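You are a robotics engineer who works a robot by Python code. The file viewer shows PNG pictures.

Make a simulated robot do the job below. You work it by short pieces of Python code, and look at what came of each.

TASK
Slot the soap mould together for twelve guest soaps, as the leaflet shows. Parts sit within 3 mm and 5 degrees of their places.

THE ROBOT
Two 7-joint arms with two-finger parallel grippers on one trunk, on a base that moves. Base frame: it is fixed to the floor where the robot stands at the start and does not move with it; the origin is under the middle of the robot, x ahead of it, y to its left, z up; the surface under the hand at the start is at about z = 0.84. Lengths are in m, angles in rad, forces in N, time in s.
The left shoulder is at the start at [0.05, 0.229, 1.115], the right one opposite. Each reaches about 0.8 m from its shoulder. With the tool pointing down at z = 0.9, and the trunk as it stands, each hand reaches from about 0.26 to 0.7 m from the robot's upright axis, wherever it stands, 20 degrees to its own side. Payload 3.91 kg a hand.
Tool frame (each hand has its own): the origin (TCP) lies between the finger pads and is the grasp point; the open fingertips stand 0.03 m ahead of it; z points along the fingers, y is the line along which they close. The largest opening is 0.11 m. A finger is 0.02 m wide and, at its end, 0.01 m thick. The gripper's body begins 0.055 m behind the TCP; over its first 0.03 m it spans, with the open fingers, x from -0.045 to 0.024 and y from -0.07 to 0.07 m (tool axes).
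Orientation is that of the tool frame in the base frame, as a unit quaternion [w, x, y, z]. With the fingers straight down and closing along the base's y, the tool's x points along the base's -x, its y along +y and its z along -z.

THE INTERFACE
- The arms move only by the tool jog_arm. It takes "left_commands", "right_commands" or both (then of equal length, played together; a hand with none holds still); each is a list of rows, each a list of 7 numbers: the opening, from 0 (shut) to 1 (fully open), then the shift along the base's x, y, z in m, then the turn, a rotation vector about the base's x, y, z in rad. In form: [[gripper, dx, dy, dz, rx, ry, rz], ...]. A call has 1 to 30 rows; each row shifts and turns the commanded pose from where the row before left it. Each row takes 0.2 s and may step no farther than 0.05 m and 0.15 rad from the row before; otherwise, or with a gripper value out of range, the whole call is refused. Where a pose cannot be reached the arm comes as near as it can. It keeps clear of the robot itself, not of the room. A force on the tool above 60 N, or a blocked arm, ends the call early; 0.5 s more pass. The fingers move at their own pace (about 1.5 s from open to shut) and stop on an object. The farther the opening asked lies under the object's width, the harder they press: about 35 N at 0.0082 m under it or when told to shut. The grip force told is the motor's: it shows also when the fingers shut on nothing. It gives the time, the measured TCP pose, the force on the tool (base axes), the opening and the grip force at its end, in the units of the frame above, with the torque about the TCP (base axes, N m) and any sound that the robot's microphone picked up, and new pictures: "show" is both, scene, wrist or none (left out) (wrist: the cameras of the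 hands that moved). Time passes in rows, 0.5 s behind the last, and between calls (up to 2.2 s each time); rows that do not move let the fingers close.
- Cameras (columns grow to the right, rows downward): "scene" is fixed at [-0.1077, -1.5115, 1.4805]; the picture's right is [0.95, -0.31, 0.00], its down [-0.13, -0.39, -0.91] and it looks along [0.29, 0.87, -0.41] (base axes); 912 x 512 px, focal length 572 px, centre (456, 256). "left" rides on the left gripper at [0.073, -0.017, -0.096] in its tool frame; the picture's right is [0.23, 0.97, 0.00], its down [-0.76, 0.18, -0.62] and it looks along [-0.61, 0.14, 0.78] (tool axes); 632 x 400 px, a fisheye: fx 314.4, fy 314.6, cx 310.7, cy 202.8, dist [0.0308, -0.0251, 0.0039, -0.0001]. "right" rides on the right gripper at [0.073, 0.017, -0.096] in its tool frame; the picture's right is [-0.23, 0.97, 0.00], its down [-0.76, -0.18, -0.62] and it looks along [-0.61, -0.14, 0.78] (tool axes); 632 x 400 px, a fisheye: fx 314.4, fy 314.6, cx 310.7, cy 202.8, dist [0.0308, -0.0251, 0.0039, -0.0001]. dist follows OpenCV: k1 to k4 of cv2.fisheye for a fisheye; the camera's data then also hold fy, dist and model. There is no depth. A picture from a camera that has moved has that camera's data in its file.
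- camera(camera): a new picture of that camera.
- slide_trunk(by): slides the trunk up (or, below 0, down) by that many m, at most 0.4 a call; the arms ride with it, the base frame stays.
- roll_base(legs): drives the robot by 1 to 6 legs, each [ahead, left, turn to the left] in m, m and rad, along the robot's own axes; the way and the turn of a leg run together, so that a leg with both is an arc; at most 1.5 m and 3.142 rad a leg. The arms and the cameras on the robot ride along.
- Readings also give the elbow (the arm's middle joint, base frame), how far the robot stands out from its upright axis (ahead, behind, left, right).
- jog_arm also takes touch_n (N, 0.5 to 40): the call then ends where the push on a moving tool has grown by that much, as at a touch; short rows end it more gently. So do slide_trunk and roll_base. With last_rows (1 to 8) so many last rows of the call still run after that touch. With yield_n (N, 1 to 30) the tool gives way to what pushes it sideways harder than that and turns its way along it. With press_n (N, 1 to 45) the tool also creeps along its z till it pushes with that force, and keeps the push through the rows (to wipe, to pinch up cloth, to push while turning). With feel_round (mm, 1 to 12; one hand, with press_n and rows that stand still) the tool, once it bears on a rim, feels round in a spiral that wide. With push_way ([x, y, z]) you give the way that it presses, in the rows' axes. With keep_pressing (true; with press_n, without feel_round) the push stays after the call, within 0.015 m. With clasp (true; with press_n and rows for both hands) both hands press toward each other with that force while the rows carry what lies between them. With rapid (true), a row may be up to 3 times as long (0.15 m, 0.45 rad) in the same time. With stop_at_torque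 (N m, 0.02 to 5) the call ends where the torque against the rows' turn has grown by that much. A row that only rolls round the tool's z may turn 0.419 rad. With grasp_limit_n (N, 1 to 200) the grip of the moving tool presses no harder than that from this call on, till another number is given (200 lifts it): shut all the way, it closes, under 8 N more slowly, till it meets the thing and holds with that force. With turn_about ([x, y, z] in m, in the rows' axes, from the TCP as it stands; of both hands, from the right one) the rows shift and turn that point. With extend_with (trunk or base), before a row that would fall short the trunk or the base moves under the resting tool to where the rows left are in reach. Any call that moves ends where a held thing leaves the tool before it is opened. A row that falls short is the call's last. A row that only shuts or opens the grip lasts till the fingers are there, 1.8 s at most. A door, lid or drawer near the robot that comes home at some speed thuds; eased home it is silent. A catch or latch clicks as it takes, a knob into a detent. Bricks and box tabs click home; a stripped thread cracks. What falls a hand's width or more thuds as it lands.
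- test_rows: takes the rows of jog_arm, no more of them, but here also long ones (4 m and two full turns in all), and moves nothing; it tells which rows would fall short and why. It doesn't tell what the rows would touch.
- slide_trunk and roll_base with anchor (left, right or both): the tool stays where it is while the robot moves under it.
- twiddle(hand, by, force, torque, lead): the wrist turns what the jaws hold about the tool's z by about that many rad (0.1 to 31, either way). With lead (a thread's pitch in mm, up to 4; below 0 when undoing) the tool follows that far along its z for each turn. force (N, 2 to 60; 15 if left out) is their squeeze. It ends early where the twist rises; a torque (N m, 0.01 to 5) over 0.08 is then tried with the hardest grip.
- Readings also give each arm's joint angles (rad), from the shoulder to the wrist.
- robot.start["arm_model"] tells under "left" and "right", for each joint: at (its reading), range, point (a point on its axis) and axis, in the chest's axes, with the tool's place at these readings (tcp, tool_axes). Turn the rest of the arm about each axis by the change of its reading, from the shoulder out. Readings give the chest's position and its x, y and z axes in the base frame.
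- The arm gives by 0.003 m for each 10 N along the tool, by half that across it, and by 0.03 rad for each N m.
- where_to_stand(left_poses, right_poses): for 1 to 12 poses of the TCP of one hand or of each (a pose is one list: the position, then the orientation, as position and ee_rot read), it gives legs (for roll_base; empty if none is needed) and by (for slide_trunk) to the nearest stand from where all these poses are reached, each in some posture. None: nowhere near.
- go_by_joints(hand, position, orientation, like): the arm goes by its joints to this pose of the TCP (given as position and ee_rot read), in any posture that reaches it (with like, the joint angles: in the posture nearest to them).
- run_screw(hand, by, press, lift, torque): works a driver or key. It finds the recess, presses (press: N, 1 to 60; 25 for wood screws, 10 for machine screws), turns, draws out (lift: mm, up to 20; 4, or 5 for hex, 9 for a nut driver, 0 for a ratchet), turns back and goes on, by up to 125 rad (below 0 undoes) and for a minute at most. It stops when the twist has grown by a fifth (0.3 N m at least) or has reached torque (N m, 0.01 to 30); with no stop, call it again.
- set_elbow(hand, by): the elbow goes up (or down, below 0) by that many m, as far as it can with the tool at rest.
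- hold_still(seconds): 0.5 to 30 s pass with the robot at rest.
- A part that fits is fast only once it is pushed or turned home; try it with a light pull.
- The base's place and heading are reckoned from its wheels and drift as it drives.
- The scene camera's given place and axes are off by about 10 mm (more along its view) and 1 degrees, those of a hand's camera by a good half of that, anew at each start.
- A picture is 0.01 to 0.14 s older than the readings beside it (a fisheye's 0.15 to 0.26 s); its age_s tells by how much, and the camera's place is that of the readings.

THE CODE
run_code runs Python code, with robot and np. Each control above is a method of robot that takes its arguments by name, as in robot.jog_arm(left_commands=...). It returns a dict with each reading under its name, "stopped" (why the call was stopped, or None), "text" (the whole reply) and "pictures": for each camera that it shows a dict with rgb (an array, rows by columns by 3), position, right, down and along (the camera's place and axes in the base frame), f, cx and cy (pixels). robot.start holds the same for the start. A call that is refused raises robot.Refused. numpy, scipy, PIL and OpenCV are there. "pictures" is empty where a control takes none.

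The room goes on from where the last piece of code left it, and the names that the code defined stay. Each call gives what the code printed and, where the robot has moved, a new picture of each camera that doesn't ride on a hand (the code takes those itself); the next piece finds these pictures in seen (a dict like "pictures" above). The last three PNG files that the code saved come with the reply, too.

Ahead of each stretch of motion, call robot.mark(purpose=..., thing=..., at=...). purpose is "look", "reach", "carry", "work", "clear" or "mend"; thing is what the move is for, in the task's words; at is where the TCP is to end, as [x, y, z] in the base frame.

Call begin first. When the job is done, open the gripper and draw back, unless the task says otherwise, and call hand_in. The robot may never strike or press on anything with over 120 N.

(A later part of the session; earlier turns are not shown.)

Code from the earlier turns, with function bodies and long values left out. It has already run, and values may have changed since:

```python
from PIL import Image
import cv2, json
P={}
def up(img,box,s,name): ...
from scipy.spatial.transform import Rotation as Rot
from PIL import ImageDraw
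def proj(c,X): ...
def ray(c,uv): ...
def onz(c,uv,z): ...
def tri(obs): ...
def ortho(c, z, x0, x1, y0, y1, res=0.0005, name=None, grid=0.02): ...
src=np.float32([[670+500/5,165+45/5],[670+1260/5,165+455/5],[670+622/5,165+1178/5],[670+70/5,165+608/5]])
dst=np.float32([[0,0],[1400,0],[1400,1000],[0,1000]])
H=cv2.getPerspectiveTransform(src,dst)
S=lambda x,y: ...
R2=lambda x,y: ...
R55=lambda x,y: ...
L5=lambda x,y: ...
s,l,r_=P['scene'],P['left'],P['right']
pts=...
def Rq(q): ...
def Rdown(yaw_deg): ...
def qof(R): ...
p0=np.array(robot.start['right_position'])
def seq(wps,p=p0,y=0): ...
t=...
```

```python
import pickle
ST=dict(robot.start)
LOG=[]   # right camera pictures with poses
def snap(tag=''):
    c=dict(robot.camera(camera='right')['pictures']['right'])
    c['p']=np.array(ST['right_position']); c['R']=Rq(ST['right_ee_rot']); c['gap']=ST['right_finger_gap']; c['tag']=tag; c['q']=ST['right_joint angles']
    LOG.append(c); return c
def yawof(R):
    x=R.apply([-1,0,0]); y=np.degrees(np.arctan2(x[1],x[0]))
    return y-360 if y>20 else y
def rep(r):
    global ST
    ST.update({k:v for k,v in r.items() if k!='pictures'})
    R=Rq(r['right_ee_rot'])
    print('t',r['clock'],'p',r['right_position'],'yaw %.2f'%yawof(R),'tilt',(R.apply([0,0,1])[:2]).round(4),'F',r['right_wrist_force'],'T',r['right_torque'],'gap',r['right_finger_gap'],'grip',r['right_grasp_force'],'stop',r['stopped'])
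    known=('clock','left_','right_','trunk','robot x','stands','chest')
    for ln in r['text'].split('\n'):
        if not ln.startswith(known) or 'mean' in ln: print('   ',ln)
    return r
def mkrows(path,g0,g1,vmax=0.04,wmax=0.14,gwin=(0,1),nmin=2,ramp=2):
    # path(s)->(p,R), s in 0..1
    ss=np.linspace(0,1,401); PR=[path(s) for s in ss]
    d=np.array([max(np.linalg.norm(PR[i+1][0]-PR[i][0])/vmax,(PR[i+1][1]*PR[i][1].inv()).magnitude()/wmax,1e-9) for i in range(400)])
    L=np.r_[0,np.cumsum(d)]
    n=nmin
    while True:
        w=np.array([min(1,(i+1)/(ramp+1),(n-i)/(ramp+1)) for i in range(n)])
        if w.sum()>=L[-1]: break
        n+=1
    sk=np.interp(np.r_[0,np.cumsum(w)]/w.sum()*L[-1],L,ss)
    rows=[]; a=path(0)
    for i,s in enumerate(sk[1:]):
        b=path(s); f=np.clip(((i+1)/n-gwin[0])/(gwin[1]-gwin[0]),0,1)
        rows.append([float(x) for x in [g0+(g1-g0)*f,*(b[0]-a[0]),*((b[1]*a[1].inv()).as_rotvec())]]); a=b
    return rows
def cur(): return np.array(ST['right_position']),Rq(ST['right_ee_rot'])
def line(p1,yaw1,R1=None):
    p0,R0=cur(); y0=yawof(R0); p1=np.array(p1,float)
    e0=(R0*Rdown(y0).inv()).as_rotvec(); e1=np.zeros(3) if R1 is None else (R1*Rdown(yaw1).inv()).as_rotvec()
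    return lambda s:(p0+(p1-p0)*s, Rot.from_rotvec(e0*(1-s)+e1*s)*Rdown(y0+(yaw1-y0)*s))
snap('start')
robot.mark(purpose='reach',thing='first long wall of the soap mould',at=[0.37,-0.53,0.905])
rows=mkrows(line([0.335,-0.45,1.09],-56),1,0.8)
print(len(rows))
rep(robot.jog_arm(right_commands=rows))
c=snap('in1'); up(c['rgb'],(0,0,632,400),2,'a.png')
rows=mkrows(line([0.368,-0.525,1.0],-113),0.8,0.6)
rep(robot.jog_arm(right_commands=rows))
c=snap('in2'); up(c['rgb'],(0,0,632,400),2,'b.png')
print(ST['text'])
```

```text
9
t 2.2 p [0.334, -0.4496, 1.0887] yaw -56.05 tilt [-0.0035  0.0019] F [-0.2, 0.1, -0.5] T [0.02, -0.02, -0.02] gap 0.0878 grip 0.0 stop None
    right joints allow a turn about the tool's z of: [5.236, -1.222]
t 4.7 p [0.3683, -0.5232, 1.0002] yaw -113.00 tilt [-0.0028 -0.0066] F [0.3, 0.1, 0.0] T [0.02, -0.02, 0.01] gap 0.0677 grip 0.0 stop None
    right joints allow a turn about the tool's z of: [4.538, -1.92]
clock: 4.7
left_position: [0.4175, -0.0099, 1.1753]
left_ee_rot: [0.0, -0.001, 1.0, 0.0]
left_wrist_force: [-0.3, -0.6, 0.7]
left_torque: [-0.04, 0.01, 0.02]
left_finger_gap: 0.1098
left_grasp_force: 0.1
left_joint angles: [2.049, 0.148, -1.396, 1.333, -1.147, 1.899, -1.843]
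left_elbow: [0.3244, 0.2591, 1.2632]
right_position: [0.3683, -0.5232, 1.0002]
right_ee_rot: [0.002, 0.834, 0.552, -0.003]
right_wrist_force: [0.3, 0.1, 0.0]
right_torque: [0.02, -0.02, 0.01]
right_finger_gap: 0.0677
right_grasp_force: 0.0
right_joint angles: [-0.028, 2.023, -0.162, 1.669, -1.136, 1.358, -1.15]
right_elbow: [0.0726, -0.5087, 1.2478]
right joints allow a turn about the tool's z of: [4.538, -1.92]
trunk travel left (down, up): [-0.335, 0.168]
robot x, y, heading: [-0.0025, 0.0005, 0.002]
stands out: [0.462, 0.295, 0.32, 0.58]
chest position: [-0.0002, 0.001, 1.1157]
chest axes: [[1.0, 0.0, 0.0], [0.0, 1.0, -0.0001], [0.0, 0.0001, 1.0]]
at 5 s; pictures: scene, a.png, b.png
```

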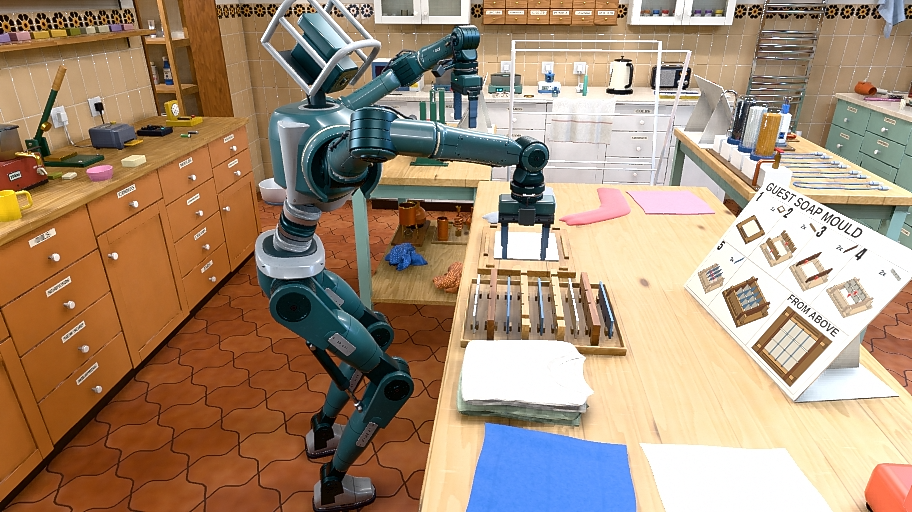

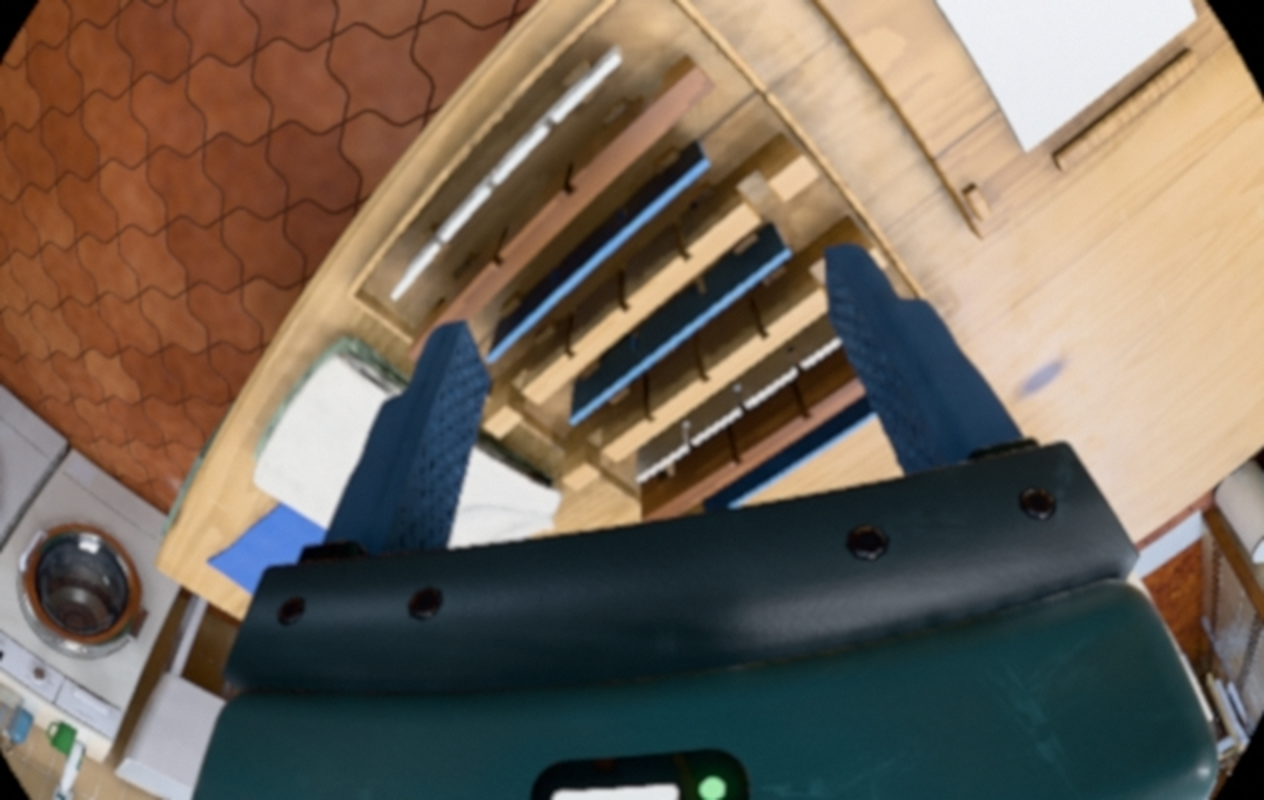

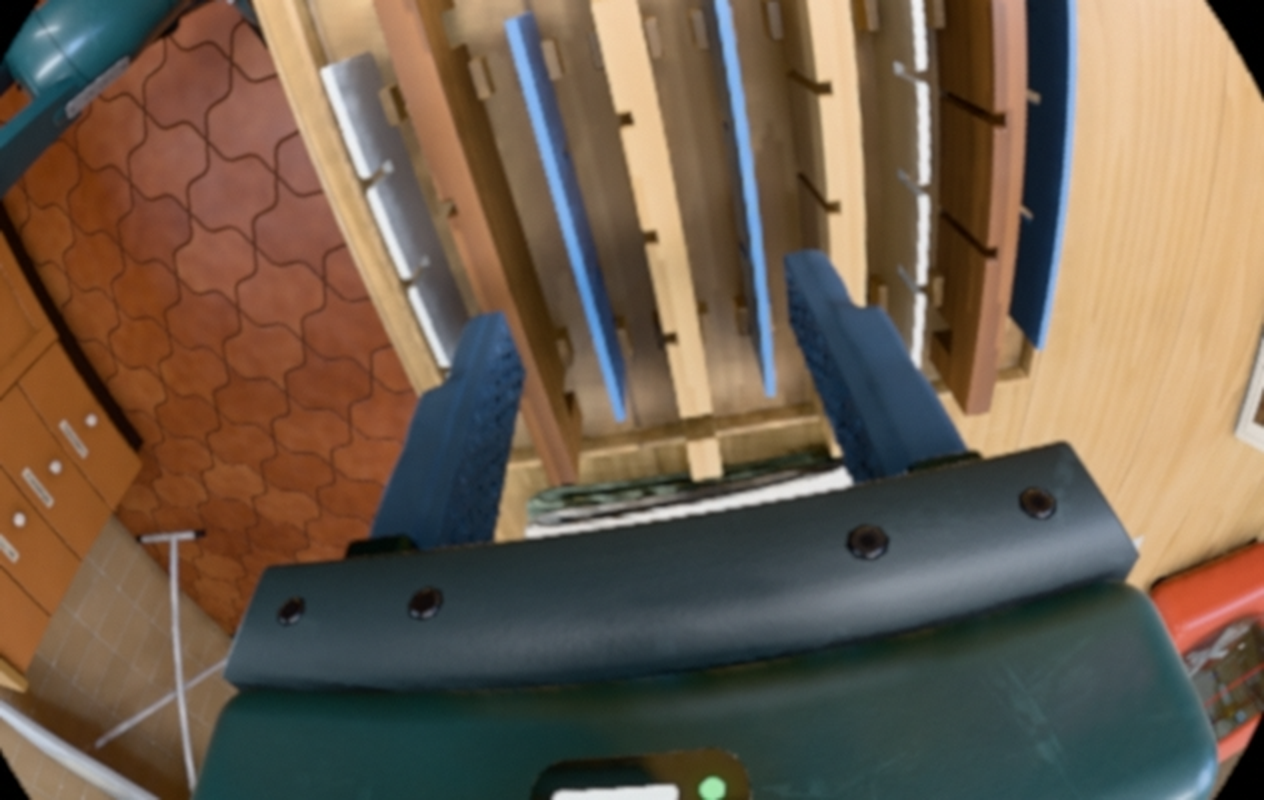

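```python
up(LOG[1]['rgb'],(170,0,470,270),4.5,'a.png')
up(LOG[2]['rgb'],(150,0,550,260),3.5,'b.png')
for c in LOG:
    Rc=np.array([c['right'],c['down'],c['along']])
    print(c['R'].inv().apply(c['position']-c['p']).round(4), c['R'].inv().apply(Rc).round(4).tolist())
c2=robot.camera(camera='right')['pictures']['right']
print(c2['position'],LOG[2]['position'],c2['along'],LOG[2]['along'],np.std(c2['rgb'].astype(float)-LOG[2]['rgb']))
```

```text
[ 0.074   0.0161 -0.0955] [[-0.2259, 0.9742, 0.0006], [-0.762, -0.1763, -0.6232], [-0.6069, -0.1412, 0.7821]]
[ 0.0728  0.0166 -0.0965] [[-0.2271, 0.9739, -0.0021], [-0.7612, -0.1787, -0.6235], [-0.6076, -0.14, 0.7818]]
[ 0.0724  0.0156 -0.0957] [[-0.2283, 0.9736, -0.0001], [-0.7613, -0.1787, -0.6232], [-0.6068, -0.1421, 0.7821]]
[ 0.4112 -0.462   1.0954] [ 0.4112 -0.462   1.0954] [-0.3701 -0.5082 -0.7777] [-0.3701 -0.5082 -0.7777] 1.8274129812121038
at 5 s; pictures: a.png, b.png
```

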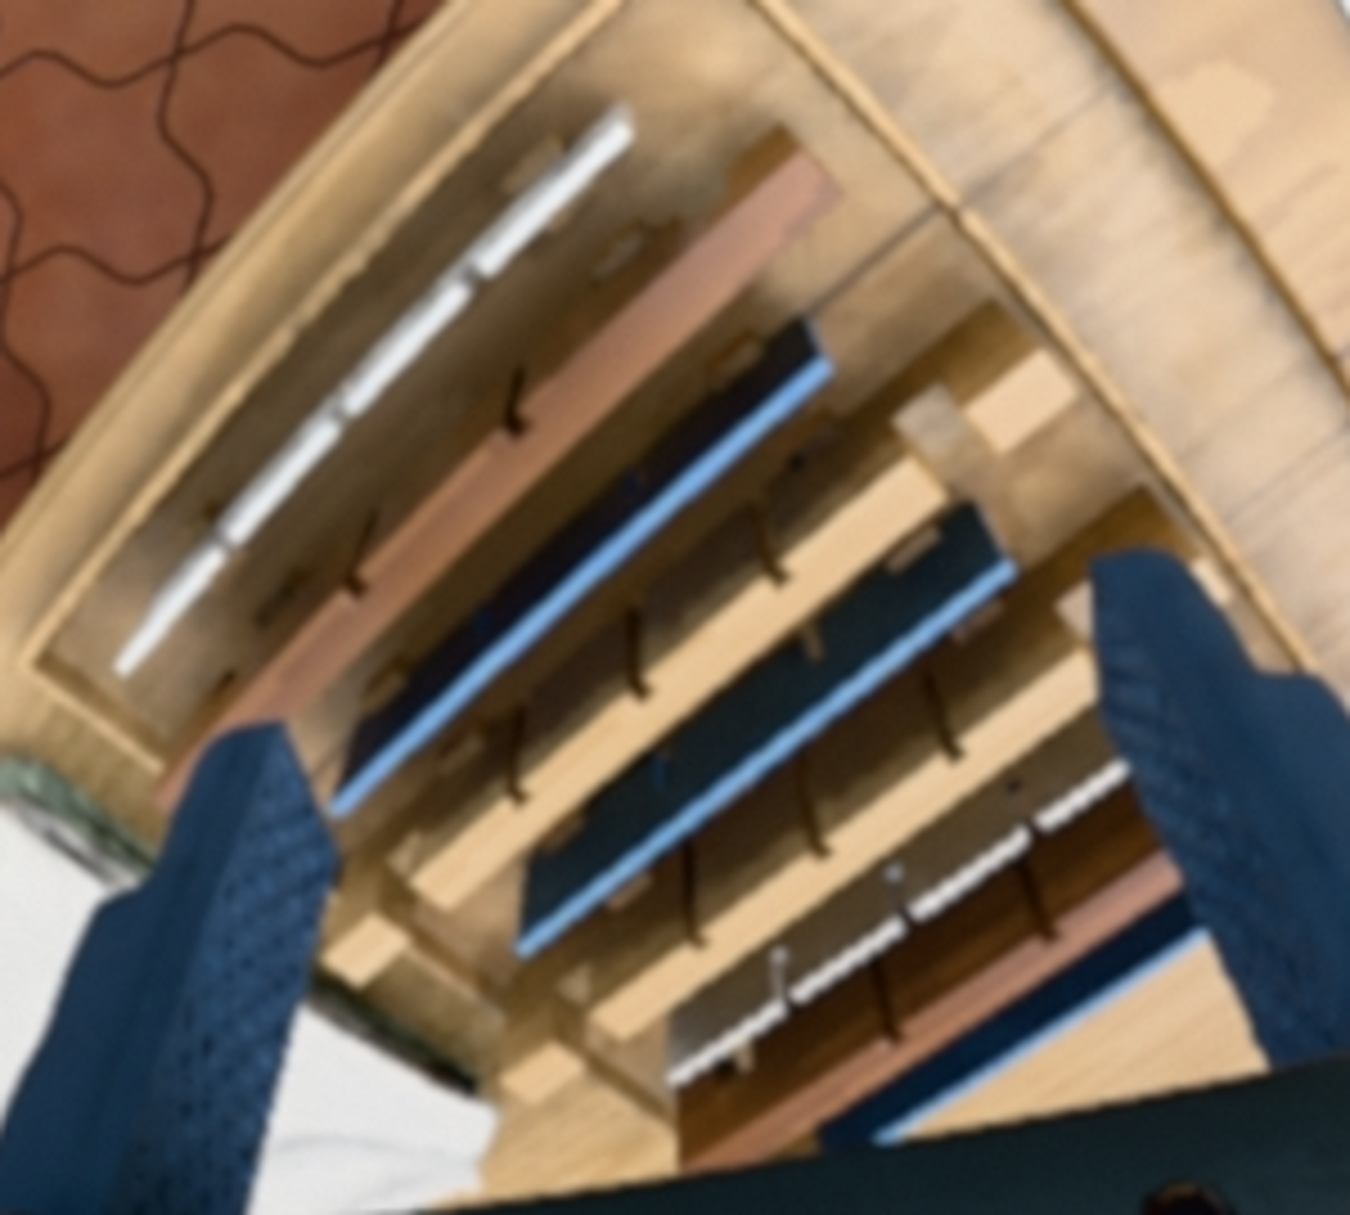

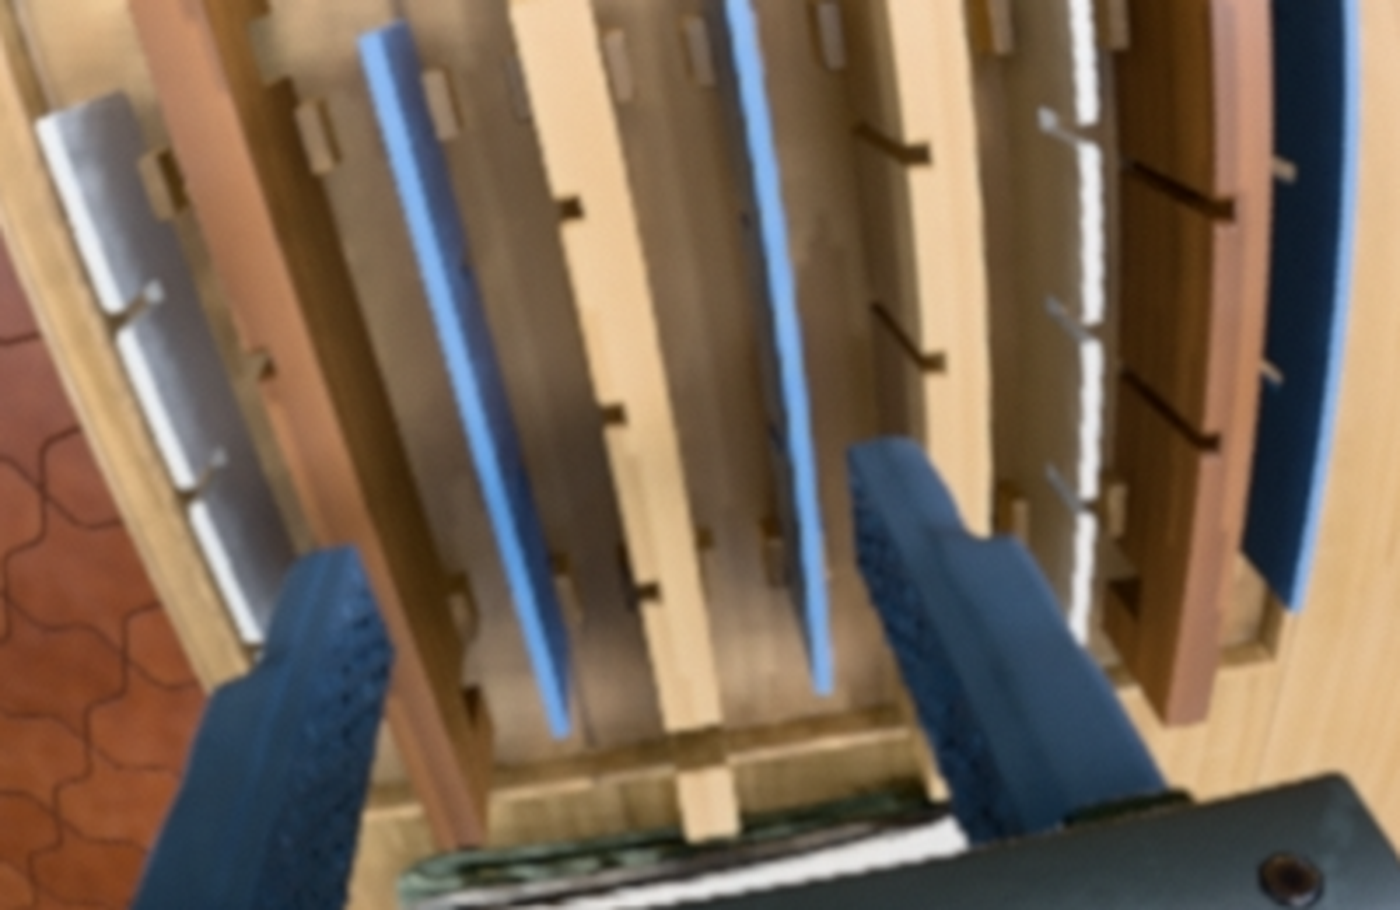

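```python
from scipy.optimize import least_squares
V0=R55; V1=lambda x,y:np.array([170+x/4.5-.5,y/4.5-.5]); V2=lambda x,y:np.array([150+x/3.5-.5,y/3.5-.5])
M={'w1l':[(953,277),(627,127),(46,122)],'w1r':[(200,197),(120,670),None],
'w1s1':[(752,250),(478,280),(116,325)],'w1s2':[(563,225),(343,418),(188,495)],'w1s3':[(383,208),(224,545),None],
'b1l':[(888,538),(830,365),(370,37)],'b1r':[(224,456),(335,812),(562,737)],
'b2l':[(855,772),(1013,568),None],'b2r':[(233,686),(519,951),(824,694)],
'p1g1':[(705,628),(778,575),(570,209)],'p1g2':[(533,602),(641,690),(612,414)],'p1g3':[(370,584),(516,793),(648,592)],
'p2g1':[(685,850),(953,750),(917,154)],'p2g2':[None,(820,850),(933,362)],'p2g3':[(374,803),(697,938),None],
'r1g1':[(661,368),(517,425),(262,366)],'r1g2':[(435,343),(354,587),None],
'r2g1':[(619,1030),(1048,932),(1222,209)],'r2g2':[None,(895,1036),(1210,442)],
'w2s1':[(683,948),(1033,828),(1089,133)],'w2s2':[None,(907,918),(1091,332)],'w2s3':[None,(788,1005),(1086,505)],
'p1rn':[(90,543),(326,962),(688,842)],'p1rf':[(95,595),(362,987),(739,835)]}
OB={k:[(i,f(*u)) for i,(f,u) in enumerate(zip([V0,V1,V2],v)) if u] for k,v in M.items()}
OB['fr']=[(0,R2(725,392)),(1,R2(1027,151))]; OB['fl']=[(0,R2(900,420)),(1,R2(1196,17))]
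T0=np.array([0.073,0.0165,-0.096])
A0=np.mean([c['R'].inv().apply(np.array([c['right'],c['down'],c['along']])) for c in LOG],0)
u_,_,vt_=np.linalg.svd(A0); A0=u_@vt_
def toolpose(c):
    Rc=np.array([c['right'],c['down'],c['along']]); R=Rot.from_matrix(Rc.T@A0)
    return c['position']-R.apply(T0),R
def corr(c,e,n=np.zeros(6)):
    if 'tp' not in c: c['tp'],c['tR']=toolpose(c)
    p=c['tp']+n[:3]; R=Rot.from_rotvec(n[3:])*c['tR']
    d=dict(c); d['position']=p+R.apply(T0+e[:3]); A=(R*Rot.from_rotvec(e[3:6])).apply(A0)
    d['right'],d['down'],d['along']=A; d['tp']=p; d['tR']=R
    return d
keys=list(OB)
X0=np.array([tri([(LOG[i],u) for i,u in OB[k]])[0] for k in keys])
def res(x):
    e=x[:6]; n=x[6:24].reshape(3,6); X=x[24:].reshape(-1,3)
    cs=[corr(LOG[i],e,n[i]) for i in range(3)]
    r=[(proj(cs[i],X[j])-u)/0.4 for j,k in enumerate(keys) for i,u in OB[k]]
    return np.r_[np.ravel(r),e[:3]/0.005,e[3:]/0.01,(n/np.r_[[0.0004]*3,[0.001]*3]).ravel()]
so=least_squares(res,np.r_[np.zeros(24),X0.ravel()],x_scale=0.001)
cov=np.linalg.inv(so.jac.T@so.jac)
print(so.x[:6].round(4),np.sqrt(np.diag(cov))[:6].round(4),so.x[6:24].reshape(3,6).round(4),np.sqrt(np.mean(so.fun**2)))
E=so.x[:6].copy()
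a=np.radians(-23); U=np.array([np.cos(a),np.sin(a),0]); V=np.array([-np.sin(a),np.cos(a),0])
for k,X in zip(keys,so.x[24:].reshape(-1,3)): print(k,X.round(4),round(X@U,4),round(X@V,4))
```

```text
[ 0.0055 -0.0031  0.0002  0.0023 -0.0061  0.0001] [0.0012 0.0016 0.005  0.0033 0.0024 0.0083] [[ 0.0002  0.0001 -0.0004  0.0011 -0.0006 -0.0017]
 [-0.0004 -0.      0.0006 -0.001   0.0016  0.0037]
 [ 0.0002 -0.0001 -0.0002  0.0001 -0.0009 -0.0019]] 0.8760404292239153
w1l [ 0.3123 -0.4146  0.8767] 0.4494 -0.2597
w1r [ 0.2371 -0.5818  0.878 ] 0.4455 -0.4429
w1s1 [ 0.2938 -0.4567  0.8805] 0.4488 -0.3056
w1s2 [ 0.2752 -0.4968  0.8793] 0.4475 -0.3497
w1s3 [ 0.2564 -0.5374  0.8796] 0.446 -0.3945
b1l [ 0.3728 -0.4473  0.8778] 0.5179 -0.266
b1r [ 0.3015 -0.604   0.88  ] 0.5136 -0.4381
b2l [ 0.4331 -0.4734  0.883 ] 0.5836 -0.2665
b2r [ 0.3631 -0.6329  0.8791] 0.5816 -0.4407
p1g1 [ 0.3823 -0.4971  0.8832] 0.5462 -0.3083
p1g2 [ 0.3636 -0.5377  0.8832] 0.5448 -0.3529
p1g3 [ 0.3451 -0.578   0.884 ] 0.5435 -0.3972
p2g1 [ 0.4442 -0.5248  0.8835] 0.614 -0.3095
p2g2 [ 0.4261 -0.5664  0.882 ] 0.6135 -0.3549
p2g3 [ 0.406  -0.6045  0.8859] 0.6099 -0.3978
r1g1 [ 0.3134 -0.4842  0.8846] 0.4777 -0.3233
r1g2 [ 0.2901 -0.5328  0.8897] 0.4752 -0.3771
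r2g1 [ 0.499  -0.5672  0.8847] 0.6809 -0.3271
r2g2 [ 0.4779 -0.6215  0.8809] 0.6827 -0.3854
w2s1 [ 0.4799 -0.5408  0.8777] 0.6531 -0.3103
w2s2 [ 0.4614 -0.5817  0.8775] 0.652 -0.3552
w2s3 [ 0.4435 -0.6229  0.8773] 0.6516 -0.4001
p1rn [ 0.3103 -0.6502  0.8866] 0.5397 -0.4772
p1rf [ 0.3232 -0.6554  0.8875] 0.5536 -0.477
fr [ 0.5713 -0.3565  0.826 ] 0.6652 -0.1049
fl [ 0.6467 -0.1864  0.8267] 0.6681 0.0811
at 5 s; pictures: none, as the robot has not moved
```

```python
lib=r'''
import numpy as np, cv2
from scipy.ndimage import map_coordinates
def bx(x0,x1,y0,y1,z0,z1): return [min(x0,x1),min(y0,y1),min(z0,z1),max(x0,x1),max(y0,y1),max(z0,z1)]
def loop(pts): return [[pts[i],pts[(i+1)%len(pts)]] for i in range(len(pts))]
def rect(x0,x1,y0,y1,z): return loop([[x0,y0,z],[x1,y0,z],[x1,y1,z],[x0,y1,z]])
def geom(t,D):
    g=lambda k:D[t+'.'+k]
    Ed=[];B=[]
    if t=='base':
        a,b,h=g('FL')/2,g('FW')/2,g('FH')
        Ed+=rect(-a,a,-b,b,0); B.append(bx(-a,a,-b,b,-h,0))
        a,b=g('L')/2,g('W')/2; Ed+=rect(-a,a,-b,b,-h)+rect(-a,a,-b,b,-h-g('H')); B.append(bx(-a,a,-b,b,-h-g('H'),-h))
        for s in(1,-1):
            a=g('RL')/2;y0=s*g('RY');y1=s*(g('RY')+g('RW'))
            Ed+=rect(-a,a,y0,y1,g('RH')-h)+rect(-a,a,y0,y1,-h); B.append(bx(-a,a,y0,y1,-h,g('RH')-h))
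            for q in(1,-1):
                x0=q*g('SX');x1=q*(g('SX')+g('SW'));y0=s*g('SY')-g('SL')/2;y1=y0+g('SL')
                Ed+=rect(x0,x1,y0,y1,g('RH')-h)+rect(x0,x1,y0,y1,-h); B.append(bx(x0,x1,y0,y1,-h,g('RH')-h))
        return np.array(Ed),np.array(B)
    L,T,H=g('L')/2,g('T')/2,g('H')
    p=D['pitchA'] if t in('pine','white') else D['pitchB']
    xs=[-p,0,p] if t in('pine','white') else [-p/2,p/2]
    wall=t in('pine','red'); upn=t in('pine','white')
    if wall: cuts=[(-g('NX')-g('NW')/2,-g('NX')+g('NW')/2),(g('NX')-g('NW')/2,g('NX')+g('NW')/2)]; gr=[(x-D['GW']/2,x+D['GW']/2) for x in xs]
    else: cuts=[(x-g('NW')/2,x+g('NW')/2) for x in xs]; gr=[]
    zn=-g('ND')
    br=sorted([-L,L]+[v for c in cuts+gr for v in c])
    secs=[]
    for x0,x1 in zip(br[:-1],br[1:]):
        m=(x0+x1)/2; zt,zb,yp=0,-H,T
        if any(a<m<b for a,b in cuts):
            if upn: zt=zn
            else: zb=zn
        if any(a<m<b for a,b in gr): yp=T-D['GD']
        secs.append((x0,x1,zt,zb,yp)); B.append(bx(x0,x1,-T,yp,zb,zt))
        for y in(-T,yp):
            for z in(zt,zb): Ed.append([[x0,y,z],[x1,y,z]])
    for x in(-L,L): Ed+=loop([[x,-T,0],[x,T,0],[x,T,-H],[x,-T,-H]])
    for c in cuts:
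        for x in c:
            z=0 if upn else -H; Ed+=loop([[x,-T,z],[x,T,z],[x,T,zn],[x,-T,zn]])
    for c in gr:
        for x in c: Ed+=[[[x,T,0],[x,T-D['GD'],0]],[[x,T,0],[x,T,-H]]]
    return np.array(Ed),np.array(B)
PK=['x','y','z','yaw','rx','ry']
def setp(k,v,sg): D[k]=float(v); PRI[k]=(float(v),sg)
def addobj(name,t,pose,sig,held=False):
    OBJ[name]=dict(t=t,held=held)
    for k,v,s in zip(PK,pose,sig): setp(name+'.'+k,v,s)
def rv(v): return cv2.Rodrigues(np.array(v,float))[0]
def opose(name,D,cam=None):
    p=np.array([D[name+'.'+k] for k in PK]); R=rv([0,0,p[3]])@rv([p[4],p[5],0]); t=p[:3]
    if OBJ[name]['held'] and cam is not None:
        # held frame: tool x, -tool y, -tool z
        F=cam['tM']@np.diag([1.,-1,-1]); return F@R,cam['tp']+F@t
    return R,t
def addview(name,c,kind,objs,sp=0.0005,sr=0.0015):
    v=dict(c=c,kind=kind,objs=list(objs)); VIEW[name]=v
    im=(c['avg'] if 'avg' in c else c['rgb'].astype(float))/255
    v['im']=im**GAM
    if kind=='right':
        tp,tR=toolpose(c); v['tp']=tp; v['tM']=tR.as_matrix()
    for i in range(6): setp('%s.n%d'%(name,i),0,sp if i<3 else sr)
def vcam(name,D):
    v=VIEW[name]; c=v['c']; n=np.array([D['%s.n%d'%(name,i)] for i in range(6)])
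    d={k:c[k] for k in('f','fy','cx','cy','dist','model','rgb') if k in c}
    if v['kind']=='right':
        e=np.array([D['E%d'%i] for i in range(6)])
        M=rv(n[3:])@v['tM']; p=v['tp']+n[:3]; d['tp']=p; d['tM']=M
        d['position']=p+M@(T0+e[:3]); A=A0@(M@rv(e[3:])).T
        d['f']=c['f']*(1+D['Ef']); d['fy']=c['fy']*(1+D['Ef']); d['cx']=c['cx']+D['Ecx']; d['cy']=c['cy']+D['Ecy']
    else:
        d['position']=c['position']+n[:3]; A=np.array([c['right'],c['down'],c['along']])@rv(n[3:]).T
        if v['kind']=='scene': d['cx']=c['cx']-.5; d['cy']=c['cy']-.5
    d['right'],d['down'],d['along']=A
    return d
def hit(o,X,B,eps=0.0003):
    d=X-o; n=np.linalg.norm(d,axis=1); d=d/n[:,None]; d=np.where(abs(d)<1e-9,1e-9,d)
    h=np.zeros(len(X),bool)
    for b in B:
        t0=(b[:3]+2e-5-o)/d; t1=(b[3:]-2e-5-o)/d
        tn=np.minimum(t0,t1).max(1); tf=np.maximum(t0,t1).min(1)
        h|=(tn<tf)&(tn<n-eps)&(tf>0)
    return h
def visible(name,cam,X,D):
    v=VIEW[name]; o=cam['position']; ok=np.ones(len(X),bool)
    for ob in v['objs']:
        R,t=opose(ob,D,cam); ok&=~hit((o-t)@R,(X-t)@R,geom(OBJ[ob]['t'],D)[1])
    uv=proj(cam,X); h,w=v['im'].shape[:2]
    ok&=(uv[:,0]>4)&(uv[:,0]<w-5)&(uv[:,1]>3)&(uv[:,1]<h-5)&((X-o)@cam['along']>0)
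    if v['kind']!='scene': ok&=np.hypot(uv[:,0]-311,uv[:,1]-203)<335
    if v['kind']=='right':
        g=v['c']['gap']/2; B=[]
        for s in(1,-1): B+=[bx(-.012,.012,s*(g-.0005),s*(g+.013),-.06,.033),bx(-.015,.015,s*(g-.0005),s*(g+.021),-.06,.012)]
        ok&=~hit((o-cam['tp'])@cam['tM'],(X-cam['tp'])@cam['tM'],np.array(B))
        ok&=~((uv[:,1]>np.interp(uv[:,0],[105,125,180,300,480,540,580],[340,276,264,258,222,214,280]))&(uv[:,0]>90)&(uv[:,0]<615))
    if 'mask' in v: ok&=~v['mask'][np.clip(uv[:,1].astype(int),0,h-1),np.clip(uv[:,0].astype(int),0,w-1)]
    return ok
def samples(name,D,objs=None,step=3):
    v=VIEW[name]; cam=vcam(name,D); out=[]
    for ob in v['objs']:
        if objs and ob not in objs: continue
        Ed=geom(OBJ[ob]['t'],D)[0]; R,t=opose(ob,D,cam); W=Ed@R.T+t
        ln=np.linalg.norm(proj(cam,W[:,0])-proj(cam,W[:,1]),axis=1)
        ei=[];tt=[]
        for i,l in enumerate(ln):
            if l<3.5: continue
            n=max(1,int((l-4)/step)); m=min(0.5,2/l)
            ts=m+(1-2*m)*(np.arange(n)+.5)/n; ei+=[i]*n; tt+=list(ts)
        if not ei: continue
        ei=np.array(ei);tt=np.array(tt); dv=W[ei,1]-W[ei,0]; X=W[ei,0]+dv*tt[:,None]
        ok=visible(name,cam,X,D); ei,tt,X,dv=ei[ok],tt[ok],X[ok],dv[ok]
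        if not len(ei): continue
        uv=proj(cam,X); tg=proj(cam,X+dv*1e-3)-uv; tg/=np.linalg.norm(tg,axis=1)[:,None]
        out.append(dict(ob=ob,ei=ei,t=tt,uv=uv,tg=tg,n=np.c_[-tg[:,1],tg[:,0]]))
    return out
def measure(name,D,rad,objs=None,thr=0.025,sep=2.5):
    v=VIEW[name]; S=samples(name,D); out=[]
    if not S: return out
    alluv=np.vstack([s['uv'] for s in S]); alltg=np.vstack([s['tg'] for s in S]); allid=np.concatenate([s['ei']+1000*i for i,s in enumerate(S)])
    off=np.arange(-rad-1,rad+1.01,0.25)
    for i,s in enumerate(S):
        if objs and s['ob'] not in objs: continue
        d=alluv[None]-s['uv'][:,None]; dn=(d*s['n'][:,None]).sum(-1); dt=(d*s['tg'][:,None]).sum(-1)
        oth=(abs(dt)<2)&(abs(s['tg']@alltg.T)>0.9)&(allid[None]!=(s['ei']+1000*i)[:,None])
        hi=np.where(oth&(dn>0),dn,99).min(1); lo=np.where(oth&(dn<=0),dn,-99).max(1)
        pr=0
        for a in(-1,0,1):
            q=s['uv'][:,None]+s['n'][:,None]*off[None,:,None]+a*s['tg'][:,None]
            pr=pr+np.stack([cv2.remap(v['im'][...,k].astype(np.float32),q[...,0].astype(np.float32),q[...,1].astype(np.float32),cv2.INTER_CUBIC,borderMode=cv2.BORDER_REPLICATE) for k in range(3)],-1)/3
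        g=np.linalg.norm(pr[:,4:]-pr[:,:-4],axis=-1); o=off[2:-2]
        pk=(g[:,1:-1]>=g[:,:-2])&(g[:,1:-1]>g[:,2:])&(o[None,1:-1]<hi[:,None]*.5)&(o[None,1:-1]>lo[:,None]*.5)
        sc=np.where(pk,g[:,1:-1]*np.exp(-.5*(o[None,1:-1]/rad)**2),0); j=sc.argmax(1)+1; r=np.arange(len(j))
        a,b,c=g[r,j-1],g[r,j],g[r,j+1]; sub=o[j]+0.25*0.5*(a-c)/np.minimum(a-2*b+c,-1e-9)
        ok=(sc.max(1)>0)&(b>thr)&(hi>sep)&(lo<-sep)
        if ok.sum()==0: continue
        w=np.clip(b/0.1,0.3,1)*np.where(np.minimum(hi,-lo)<4,0.6,1)
        cnt=np.bincount(s['ei'][ok],minlength=s['ei'].max()+1)[s['ei']]; w=w/np.sqrt(1+cnt/12)
        out.append(dict(ob=s['ob'],ei=s['ei'][ok],t=s['t'][ok],n=s['n'][ok],m=(s['uv']+s['n']*sub[:,None])[ok],w=w[ok]))
    return out
def vres(name,MS,D,G):
    cam=vcam(name,D); r=[]
    for s in MS:
        Ed=G[OBJ[s['ob']]['t']]; R,t=opose(s['ob'],D,cam)
        X=(Ed[s['ei'],0]*(1-s['t'][:,None])+Ed[s['ei'],1]*s['t'][:,None])@R.T+t
        r.append(((proj(cam,X)-s['m'])*s['n']).sum(1))
    for ob,fn,uv,w in VIEW[name].get('pts',[]):
        R,t=opose(ob,D,cam); r.append(proj(cam,R@np.array(fn(D))+t)-uv)
    return np.concatenate(r) if r else np.zeros(0)
TYPES=['base','pine','red','white','blue']
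def allgeom(D): return {t:geom(t,D)[0] for t in TYPES}
def isdim(k): return k.split('.')[0] in TYPES or k in('pitchA','pitchB','GW','GD')
def fit(views,free,rads=(3,2,1.5),objs=None,edges=True,extra=None,its=2,verbose=True,sep=2.5):
    global SIG,COV
    for rad in rads:
        MS={v:(measure(v,D,rad,objs,sep=sep) if edges else []) for v in views}
        Wt={v:np.concatenate([s['w'] for s in MS[v]]+[[p[3]]*2 for p in VIEW[v].get('pts',[])]+[[]]) for v in views}
        for it in range(its):
            G=allgeom(D); r0={v:vres(v,MS[v],D,G) for v in views}
            w={v:Wt[v]/0.35/np.sqrt(1+(r0[v]/(0.3*rad))**2) for v in views}
            x0=np.array(extra(D)) if extra else np.zeros(0)
            cols=[]
            for k in free:
                D2=dict(D); h=1e-6; D2[k]+=h; G2=allgeom(D2) if isdim(k) else G; pre=k.split('.')[0]
                col=[]
                for v in views:
                    if (pre in VIEW and pre!=v) or (pre in OBJ and pre not in VIEW[v]['objs']): col.append(np.zeros(len(r0[v])))
                    else: col.append((vres(v,MS[v],D2,G2)-r0[v])/h*w[v])
                col.append((np.array(extra(D2))-x0)/h if extra else np.zeros(0))
                cols.append(np.concatenate(col))
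            sg=np.array([PRI[k][1] for k in free]); J=np.array(cols).T*sg
            r=np.concatenate([r0[v]*w[v] for v in views]+[x0]); pr=np.array([(D[k]-PRI[k][0]) for k in free])/sg
            Hh=J.T@J+np.eye(len(free)); dx=-np.linalg.solve(Hh,J.T@r+pr)*sg
            for k,d in zip(free,dx): D[k]+=d
    SIG=dict(zip(free,np.sqrt(np.diag(np.linalg.inv(Hh)))*sg))
    if verbose: print({v:(len(r0[v]),round(float(np.median(abs(r0[v]))),2)) for v in views if len(r0[v])})
    return MS
def overlay(name,box=None,s=3,fn='a.png',MS=None):
    v=VIEW[name]; rgb=v['c']['rgb']; box=box or (0,0,rgb.shape[1],rgb.shape[0])
    im=Image.fromarray(rgb).crop(box); im=im.resize((int(im.width*s),int(im.height*s)),Image.BICUBIC); d=ImageDraw.Draw(im)
    for q in samples(name,D,step=1.5):
        for u in (q['uv']+.5-box[:2])*s: d.rectangle([u[0]-1,u[1]-1,u[0],u[1]],fill=(255,0,0))
    if MS:
        for q in MS[name]:
            for u in (q['m']+.5-box[:2])*s: d.rectangle([u[0]-1,u[1]-1,u[0],u[1]],fill=(0,255,0))
    im.save(fn)
def ks(*pre): return [k for k in D if k.split('.')[0] in pre]
def show(*pre):
    for p in pre: print(p,' '.join('%s=%.2f(%.2f)'%(k.split('.')[-1],*( (np.degrees(D[k]),np.degrees(SIG.get(k,0))) if k.split('.')[-1] in('yaw','rx','ry') else (D[k]*1000,SIG.get(k,0)*1000))) for k in D if k.split('.')[0]==p or (p=='E' and k[0]=='E') or (p=='G' and k in('pitchA','pitchB','GW','GD'))))
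'''
open('lib.py','w').write(lib); exec(lib)
D={};PRI={};OBJ={};VIEW={};GAM=1.0
for i in range(6): setp('E%d'%i,0,0.005 if i<3 else 0.01); D['E%d'%i]=E[i]
setp('Ef',0,0.002);setp('Ecx',0,0.5);setp('Ecy',0,0.5)
for k,v in {'pitchA':.0435,'pitchB':.055}.items(): setp(k,v,.003)
setp('GW',.005,.001);setp('GD',.004,.001)
for t,dd in {'base':dict(FL=.171,FW=.161,FH=.004,L=.268,W=.228,H=.014,RL=.137,RY=.096,RW=.01,RH=.006,SX=.123,SW=.006,SY=.088,SL=.02),
 'pine':dict(L=.244,T=.014,H=.05,NX=.093,NW=.016,ND=.025),'red':dict(L=.226,T=.014,H=.05,NX=.088,NW=.016,ND=.025),
 'white':dict(L=.178,T=.004,H=.042,NW=.005,ND=.021),'blue':dict(L=.168,T=.004,H=.042,NW=.005,ND=.021)}.items():
    for k,v in dd.items(): setp(t+'.'+k,v,max(.001,min(.006,v*.15)))
RACK=['w1','r1','b1','p1','b2','p2','w2','r2','b3']; TY={'w':'white','r':'red','b':'blue','p':'pine'}
for i,n in enumerate(RACK):
    X=U*(0.4475+0.034*i)+V*(-0.352)
    addobj(n,TY[n[0]],[X[0],X[1],0.89,np.radians(66),0,0],[.02,.02,.02,.05,.015,.0005])
addobj('B','base',[0.505,-0.245,0.858,np.radians(66.5),0,0],[.02,.02,.02,.05,.0003,.0003])
for i in range(3): addview('v%d'%i,LOG[i],'right',RACK+['B'])
addview('s0',P['scene'],'scene',RACK+['B'],.012,.02); addview('l0',P['left'],'left',RACK+['B'],.006,.012)
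def polymask(shape,polys):
    m=np.zeros(shape[:2],np.uint8)
    for p in polys: cv2.fillPoly(m,[np.int32(p)],1)
    return m>0
VIEW['l0']['mask']=polymask((400,632),[[(168,122),(196,124),(196,175),(140,280),(60,250),(128,156),(148,152)]])
VIEW['s0']['mask']=polymask((512,912),[[(464,338),(570,338),(590,360),(460,370)]])
# manual points
def F(t,x,y,z=0): return lambda D:[x(D) if callable(x) else x,y(D) if callable(y) else y,z]
def ptdef(k):
    if k in('fr','fl','nr','nl'):
        sx=1 if k[1]=='l' else -1; sy=1 if k[0]=='n' else -1
        return 'B',lambda D:[sx*D['base.FL']/2,sy*D['base.FW']/2,0]
    ob=k[:2]; t=TY[k[0]]; w=k[2:]
    if w in('l','r'): return ob,lambda D:[(1 if w=='l' else -1)*D[t+'.L']/2,0,0]
    if w in('rn','rf','ln'): return ob,lambda D:[(1 if w[0]=='l' else -1)*D[t+'.L']/2,(1 if w[1]=='n' else -1)*D[t+'.T']/2,0]
    j=int(w[1])
    return ob,lambda D:[(2-j)*D['pitchA'] if t!='red' else (1.5-j)*D['pitchB'],0 if t=='white' else D[t+'.T']/2-D['GD']/2,0]
for v in VIEW.values(): v['pts']=[]
for k,o in OB.items():
    for i,u in o: VIEW['v%d'%i]['pts'].append((*ptdef(k),u,1))
nm={'pine1 top left near':'p1ln','pine1 top right near':'p1rn','pine2 top left near':'p2ln','pine2 top right near':'p2rn','red1 top right near':'r1rn','red1 top left near':'r1ln','blue1 top r':'b1r','blue1 top l':'b1l','white1 top r':'w1r','white1 top l':'w1l','nr':'nr','nl':'nl','fr':'fr','fl':'fl'}
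for k,o in pts.items():
    if k in nm:
        for c,u in o: VIEW['s0' if c is s else 'l0' if c is l else 'v0']['pts'].append((*ptdef(nm[k]),u,1))
for k,u in {'b3l':(1054,465),'b3r':(1137,740),'r2rn':(1003,772),'r2ln':(921,402),'w2l':(836,443),'w2r':(892,738),'b2l':(624,440),'b2r':(649,718)}.items(): VIEW['s0']['pts'].append((*ptdef(k),S(*u),1))
VIEW['v2']['pts']+=[(*ptdef('b3r'),V2(1295,612),1),(*ptdef('r2rn'),V2(1166,725),1)]
VIEW['v0']['pts']+=[(*ptdef('b3l'),V0(800,1136),1),(*ptdef('r2ln'),V0(905,1065),1)]
setp('zr',0.845,0.01)
def rackcon(D): return [(D[n+'.z']-D[OBJ[n]['t']+'.H']-D['zr'])/0.0001 for n in RACK]
VS=['v0','v1','v2','s0','l0']
fit(VS,list(D),rads=(10,5,3),edges=False,extra=rackcon)
show('E','G',*TYPES,'B',*RACK,*VS,'zr')
overlay('v0',(120,20,540,240),3,'a.png');overlay('v2',(150,0,550,260),3.5,'b.png');overlay('s0',(450,215,640,365),7,'c.png')
```

```text
{'v0': (76, 0.21), 'v1': (52, 0.22), 'v2': (42, 0.22), 's0': (44, 0.18), 'l0': (10, 0.06)}
E E0=4.78(0.89) E1=-6.61(1.00) E2=-5.89(3.17) E3=-3.99(2.20) E4=-3.72(2.04) E5=-6.80(5.24) Ef=0.03(1.75) Ecx=13.49(485.09) Ecy=414.88(477.66)
G pitchA=44.06(0.21) pitchB=55.53(0.35) GW=5.00(1.00) GD=3.32(0.36)
base FL=172.89(0.91) FW=162.97(0.82) FH=4.00(1.00) L=268.00(6.00) W=228.00(6.00) H=14.00(2.10) RL=137.00(6.00) RY=96.00(6.00) RW=10.00(1.50) RH=6.00(1.00) SX=123.00(6.00) SW=6.00(1.00) SY=88.00(6.00) SL=20.00(3.00)
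pine L=248.25(1.15) T=14.30(0.34) H=48.37(2.89) NX=93.00(6.00) NW=16.00(2.40) ND=25.00(3.75)
red L=226.81(1.05) T=14.01(2.09) H=48.41(2.90) NX=88.00(6.00) NW=16.00(2.40) ND=25.00(3.75)
white L=180.85(0.84) T=4.00(1.00) H=43.34(2.89) NW=5.00(1.00) ND=21.00(3.15)
blue L=171.27(0.79) T=4.00(1.00) H=43.36(2.89) NW=5.00(1.00) ND=21.00(3.15)
B x=506.31(1.65) y=-244.77(1.62) z=863.29(3.39) yaw=66.49(0.30) rx=-0.00(0.02) ry=-0.00(0.02)
w1 x=274.65(0.51) y=-496.87(0.52) z=886.89(3.27) yaw=66.12(0.31) rx=0.00(0.86) ry=0.00(0.03)
r1 x=306.35(1.11) y=-511.19(0.71) z=891.97(3.27) yaw=66.55(0.33) rx=0.02(0.85) ry=0.00(0.03)
b1 x=336.49(0.61) y=-524.44(0.67) z=886.89(3.27) yaw=66.01(0.31) rx=-0.00(0.86) ry=-0.00(0.03)
p1 x=367.70(0.71) y=-538.24(0.77) z=891.92(3.27) yaw=65.89(0.31) rx=-0.40(0.80) ry=0.01(0.03)
b2 x=398.13(0.82) y=-551.73(0.93) z=886.94(3.28) yaw=65.85(0.32) rx=0.00(0.86) ry=-0.00(0.03)
p2 x=429.44(0.95) y=-565.29(1.05) z=891.90(3.27) yaw=66.07(0.32) rx=-0.06(0.84) ry=0.00(0.03)
w2 x=459.72(1.05) y=-578.30(1.20) z=886.88(3.27) yaw=66.20(0.35) rx=-0.00(0.86) ry=-0.00(0.03)
r2 x=491.32(1.51) y=-592.58(1.42) z=891.96(3.27) yaw=66.30(0.33) rx=-0.02(0.85) ry=0.00(0.03)
b3 x=521.19(1.36) y=-606.29(1.56) z=886.90(3.28) yaw=66.37(0.38) rx=0.00(0.86) ry=0.00(0.03)
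v0 n0=0.26(0.46) n1=-0.11(0.46) n2=-0.18(0.44) n3=2.47(1.31) n4=-2.14(1.34) n5=-4.64(1.05)
v1 n0=-0.35(0.38) n1=0.28(0.38) n2=0.61(0.36) n3=-1.52(1.27) n4=1.91(1.26) n5=6.00(1.03)
v2 n0=0.11(0.46) n1=-0.18(0.46) n2=-0.37(0.44) n3=2.01(1.39) n4=-1.01(1.40) n5=-1.15(1.07)
s0 n0=2.00(5.68) n1=13.35(5.06) n2=-11.17(4.38) n3=-11.69(1.98) n4=4.78(2.26) n5=-1.19(5.14)
l0 n0=-2.13(3.36) n1=-2.56(3.15) n2=-5.29(3.83) n3=8.22(6.34) n4=4.05(6.32) n5=-6.95(5.42)
zr zr=843.55(4.15)
at 5 s; pictures: a.png, b.png, c.png
```

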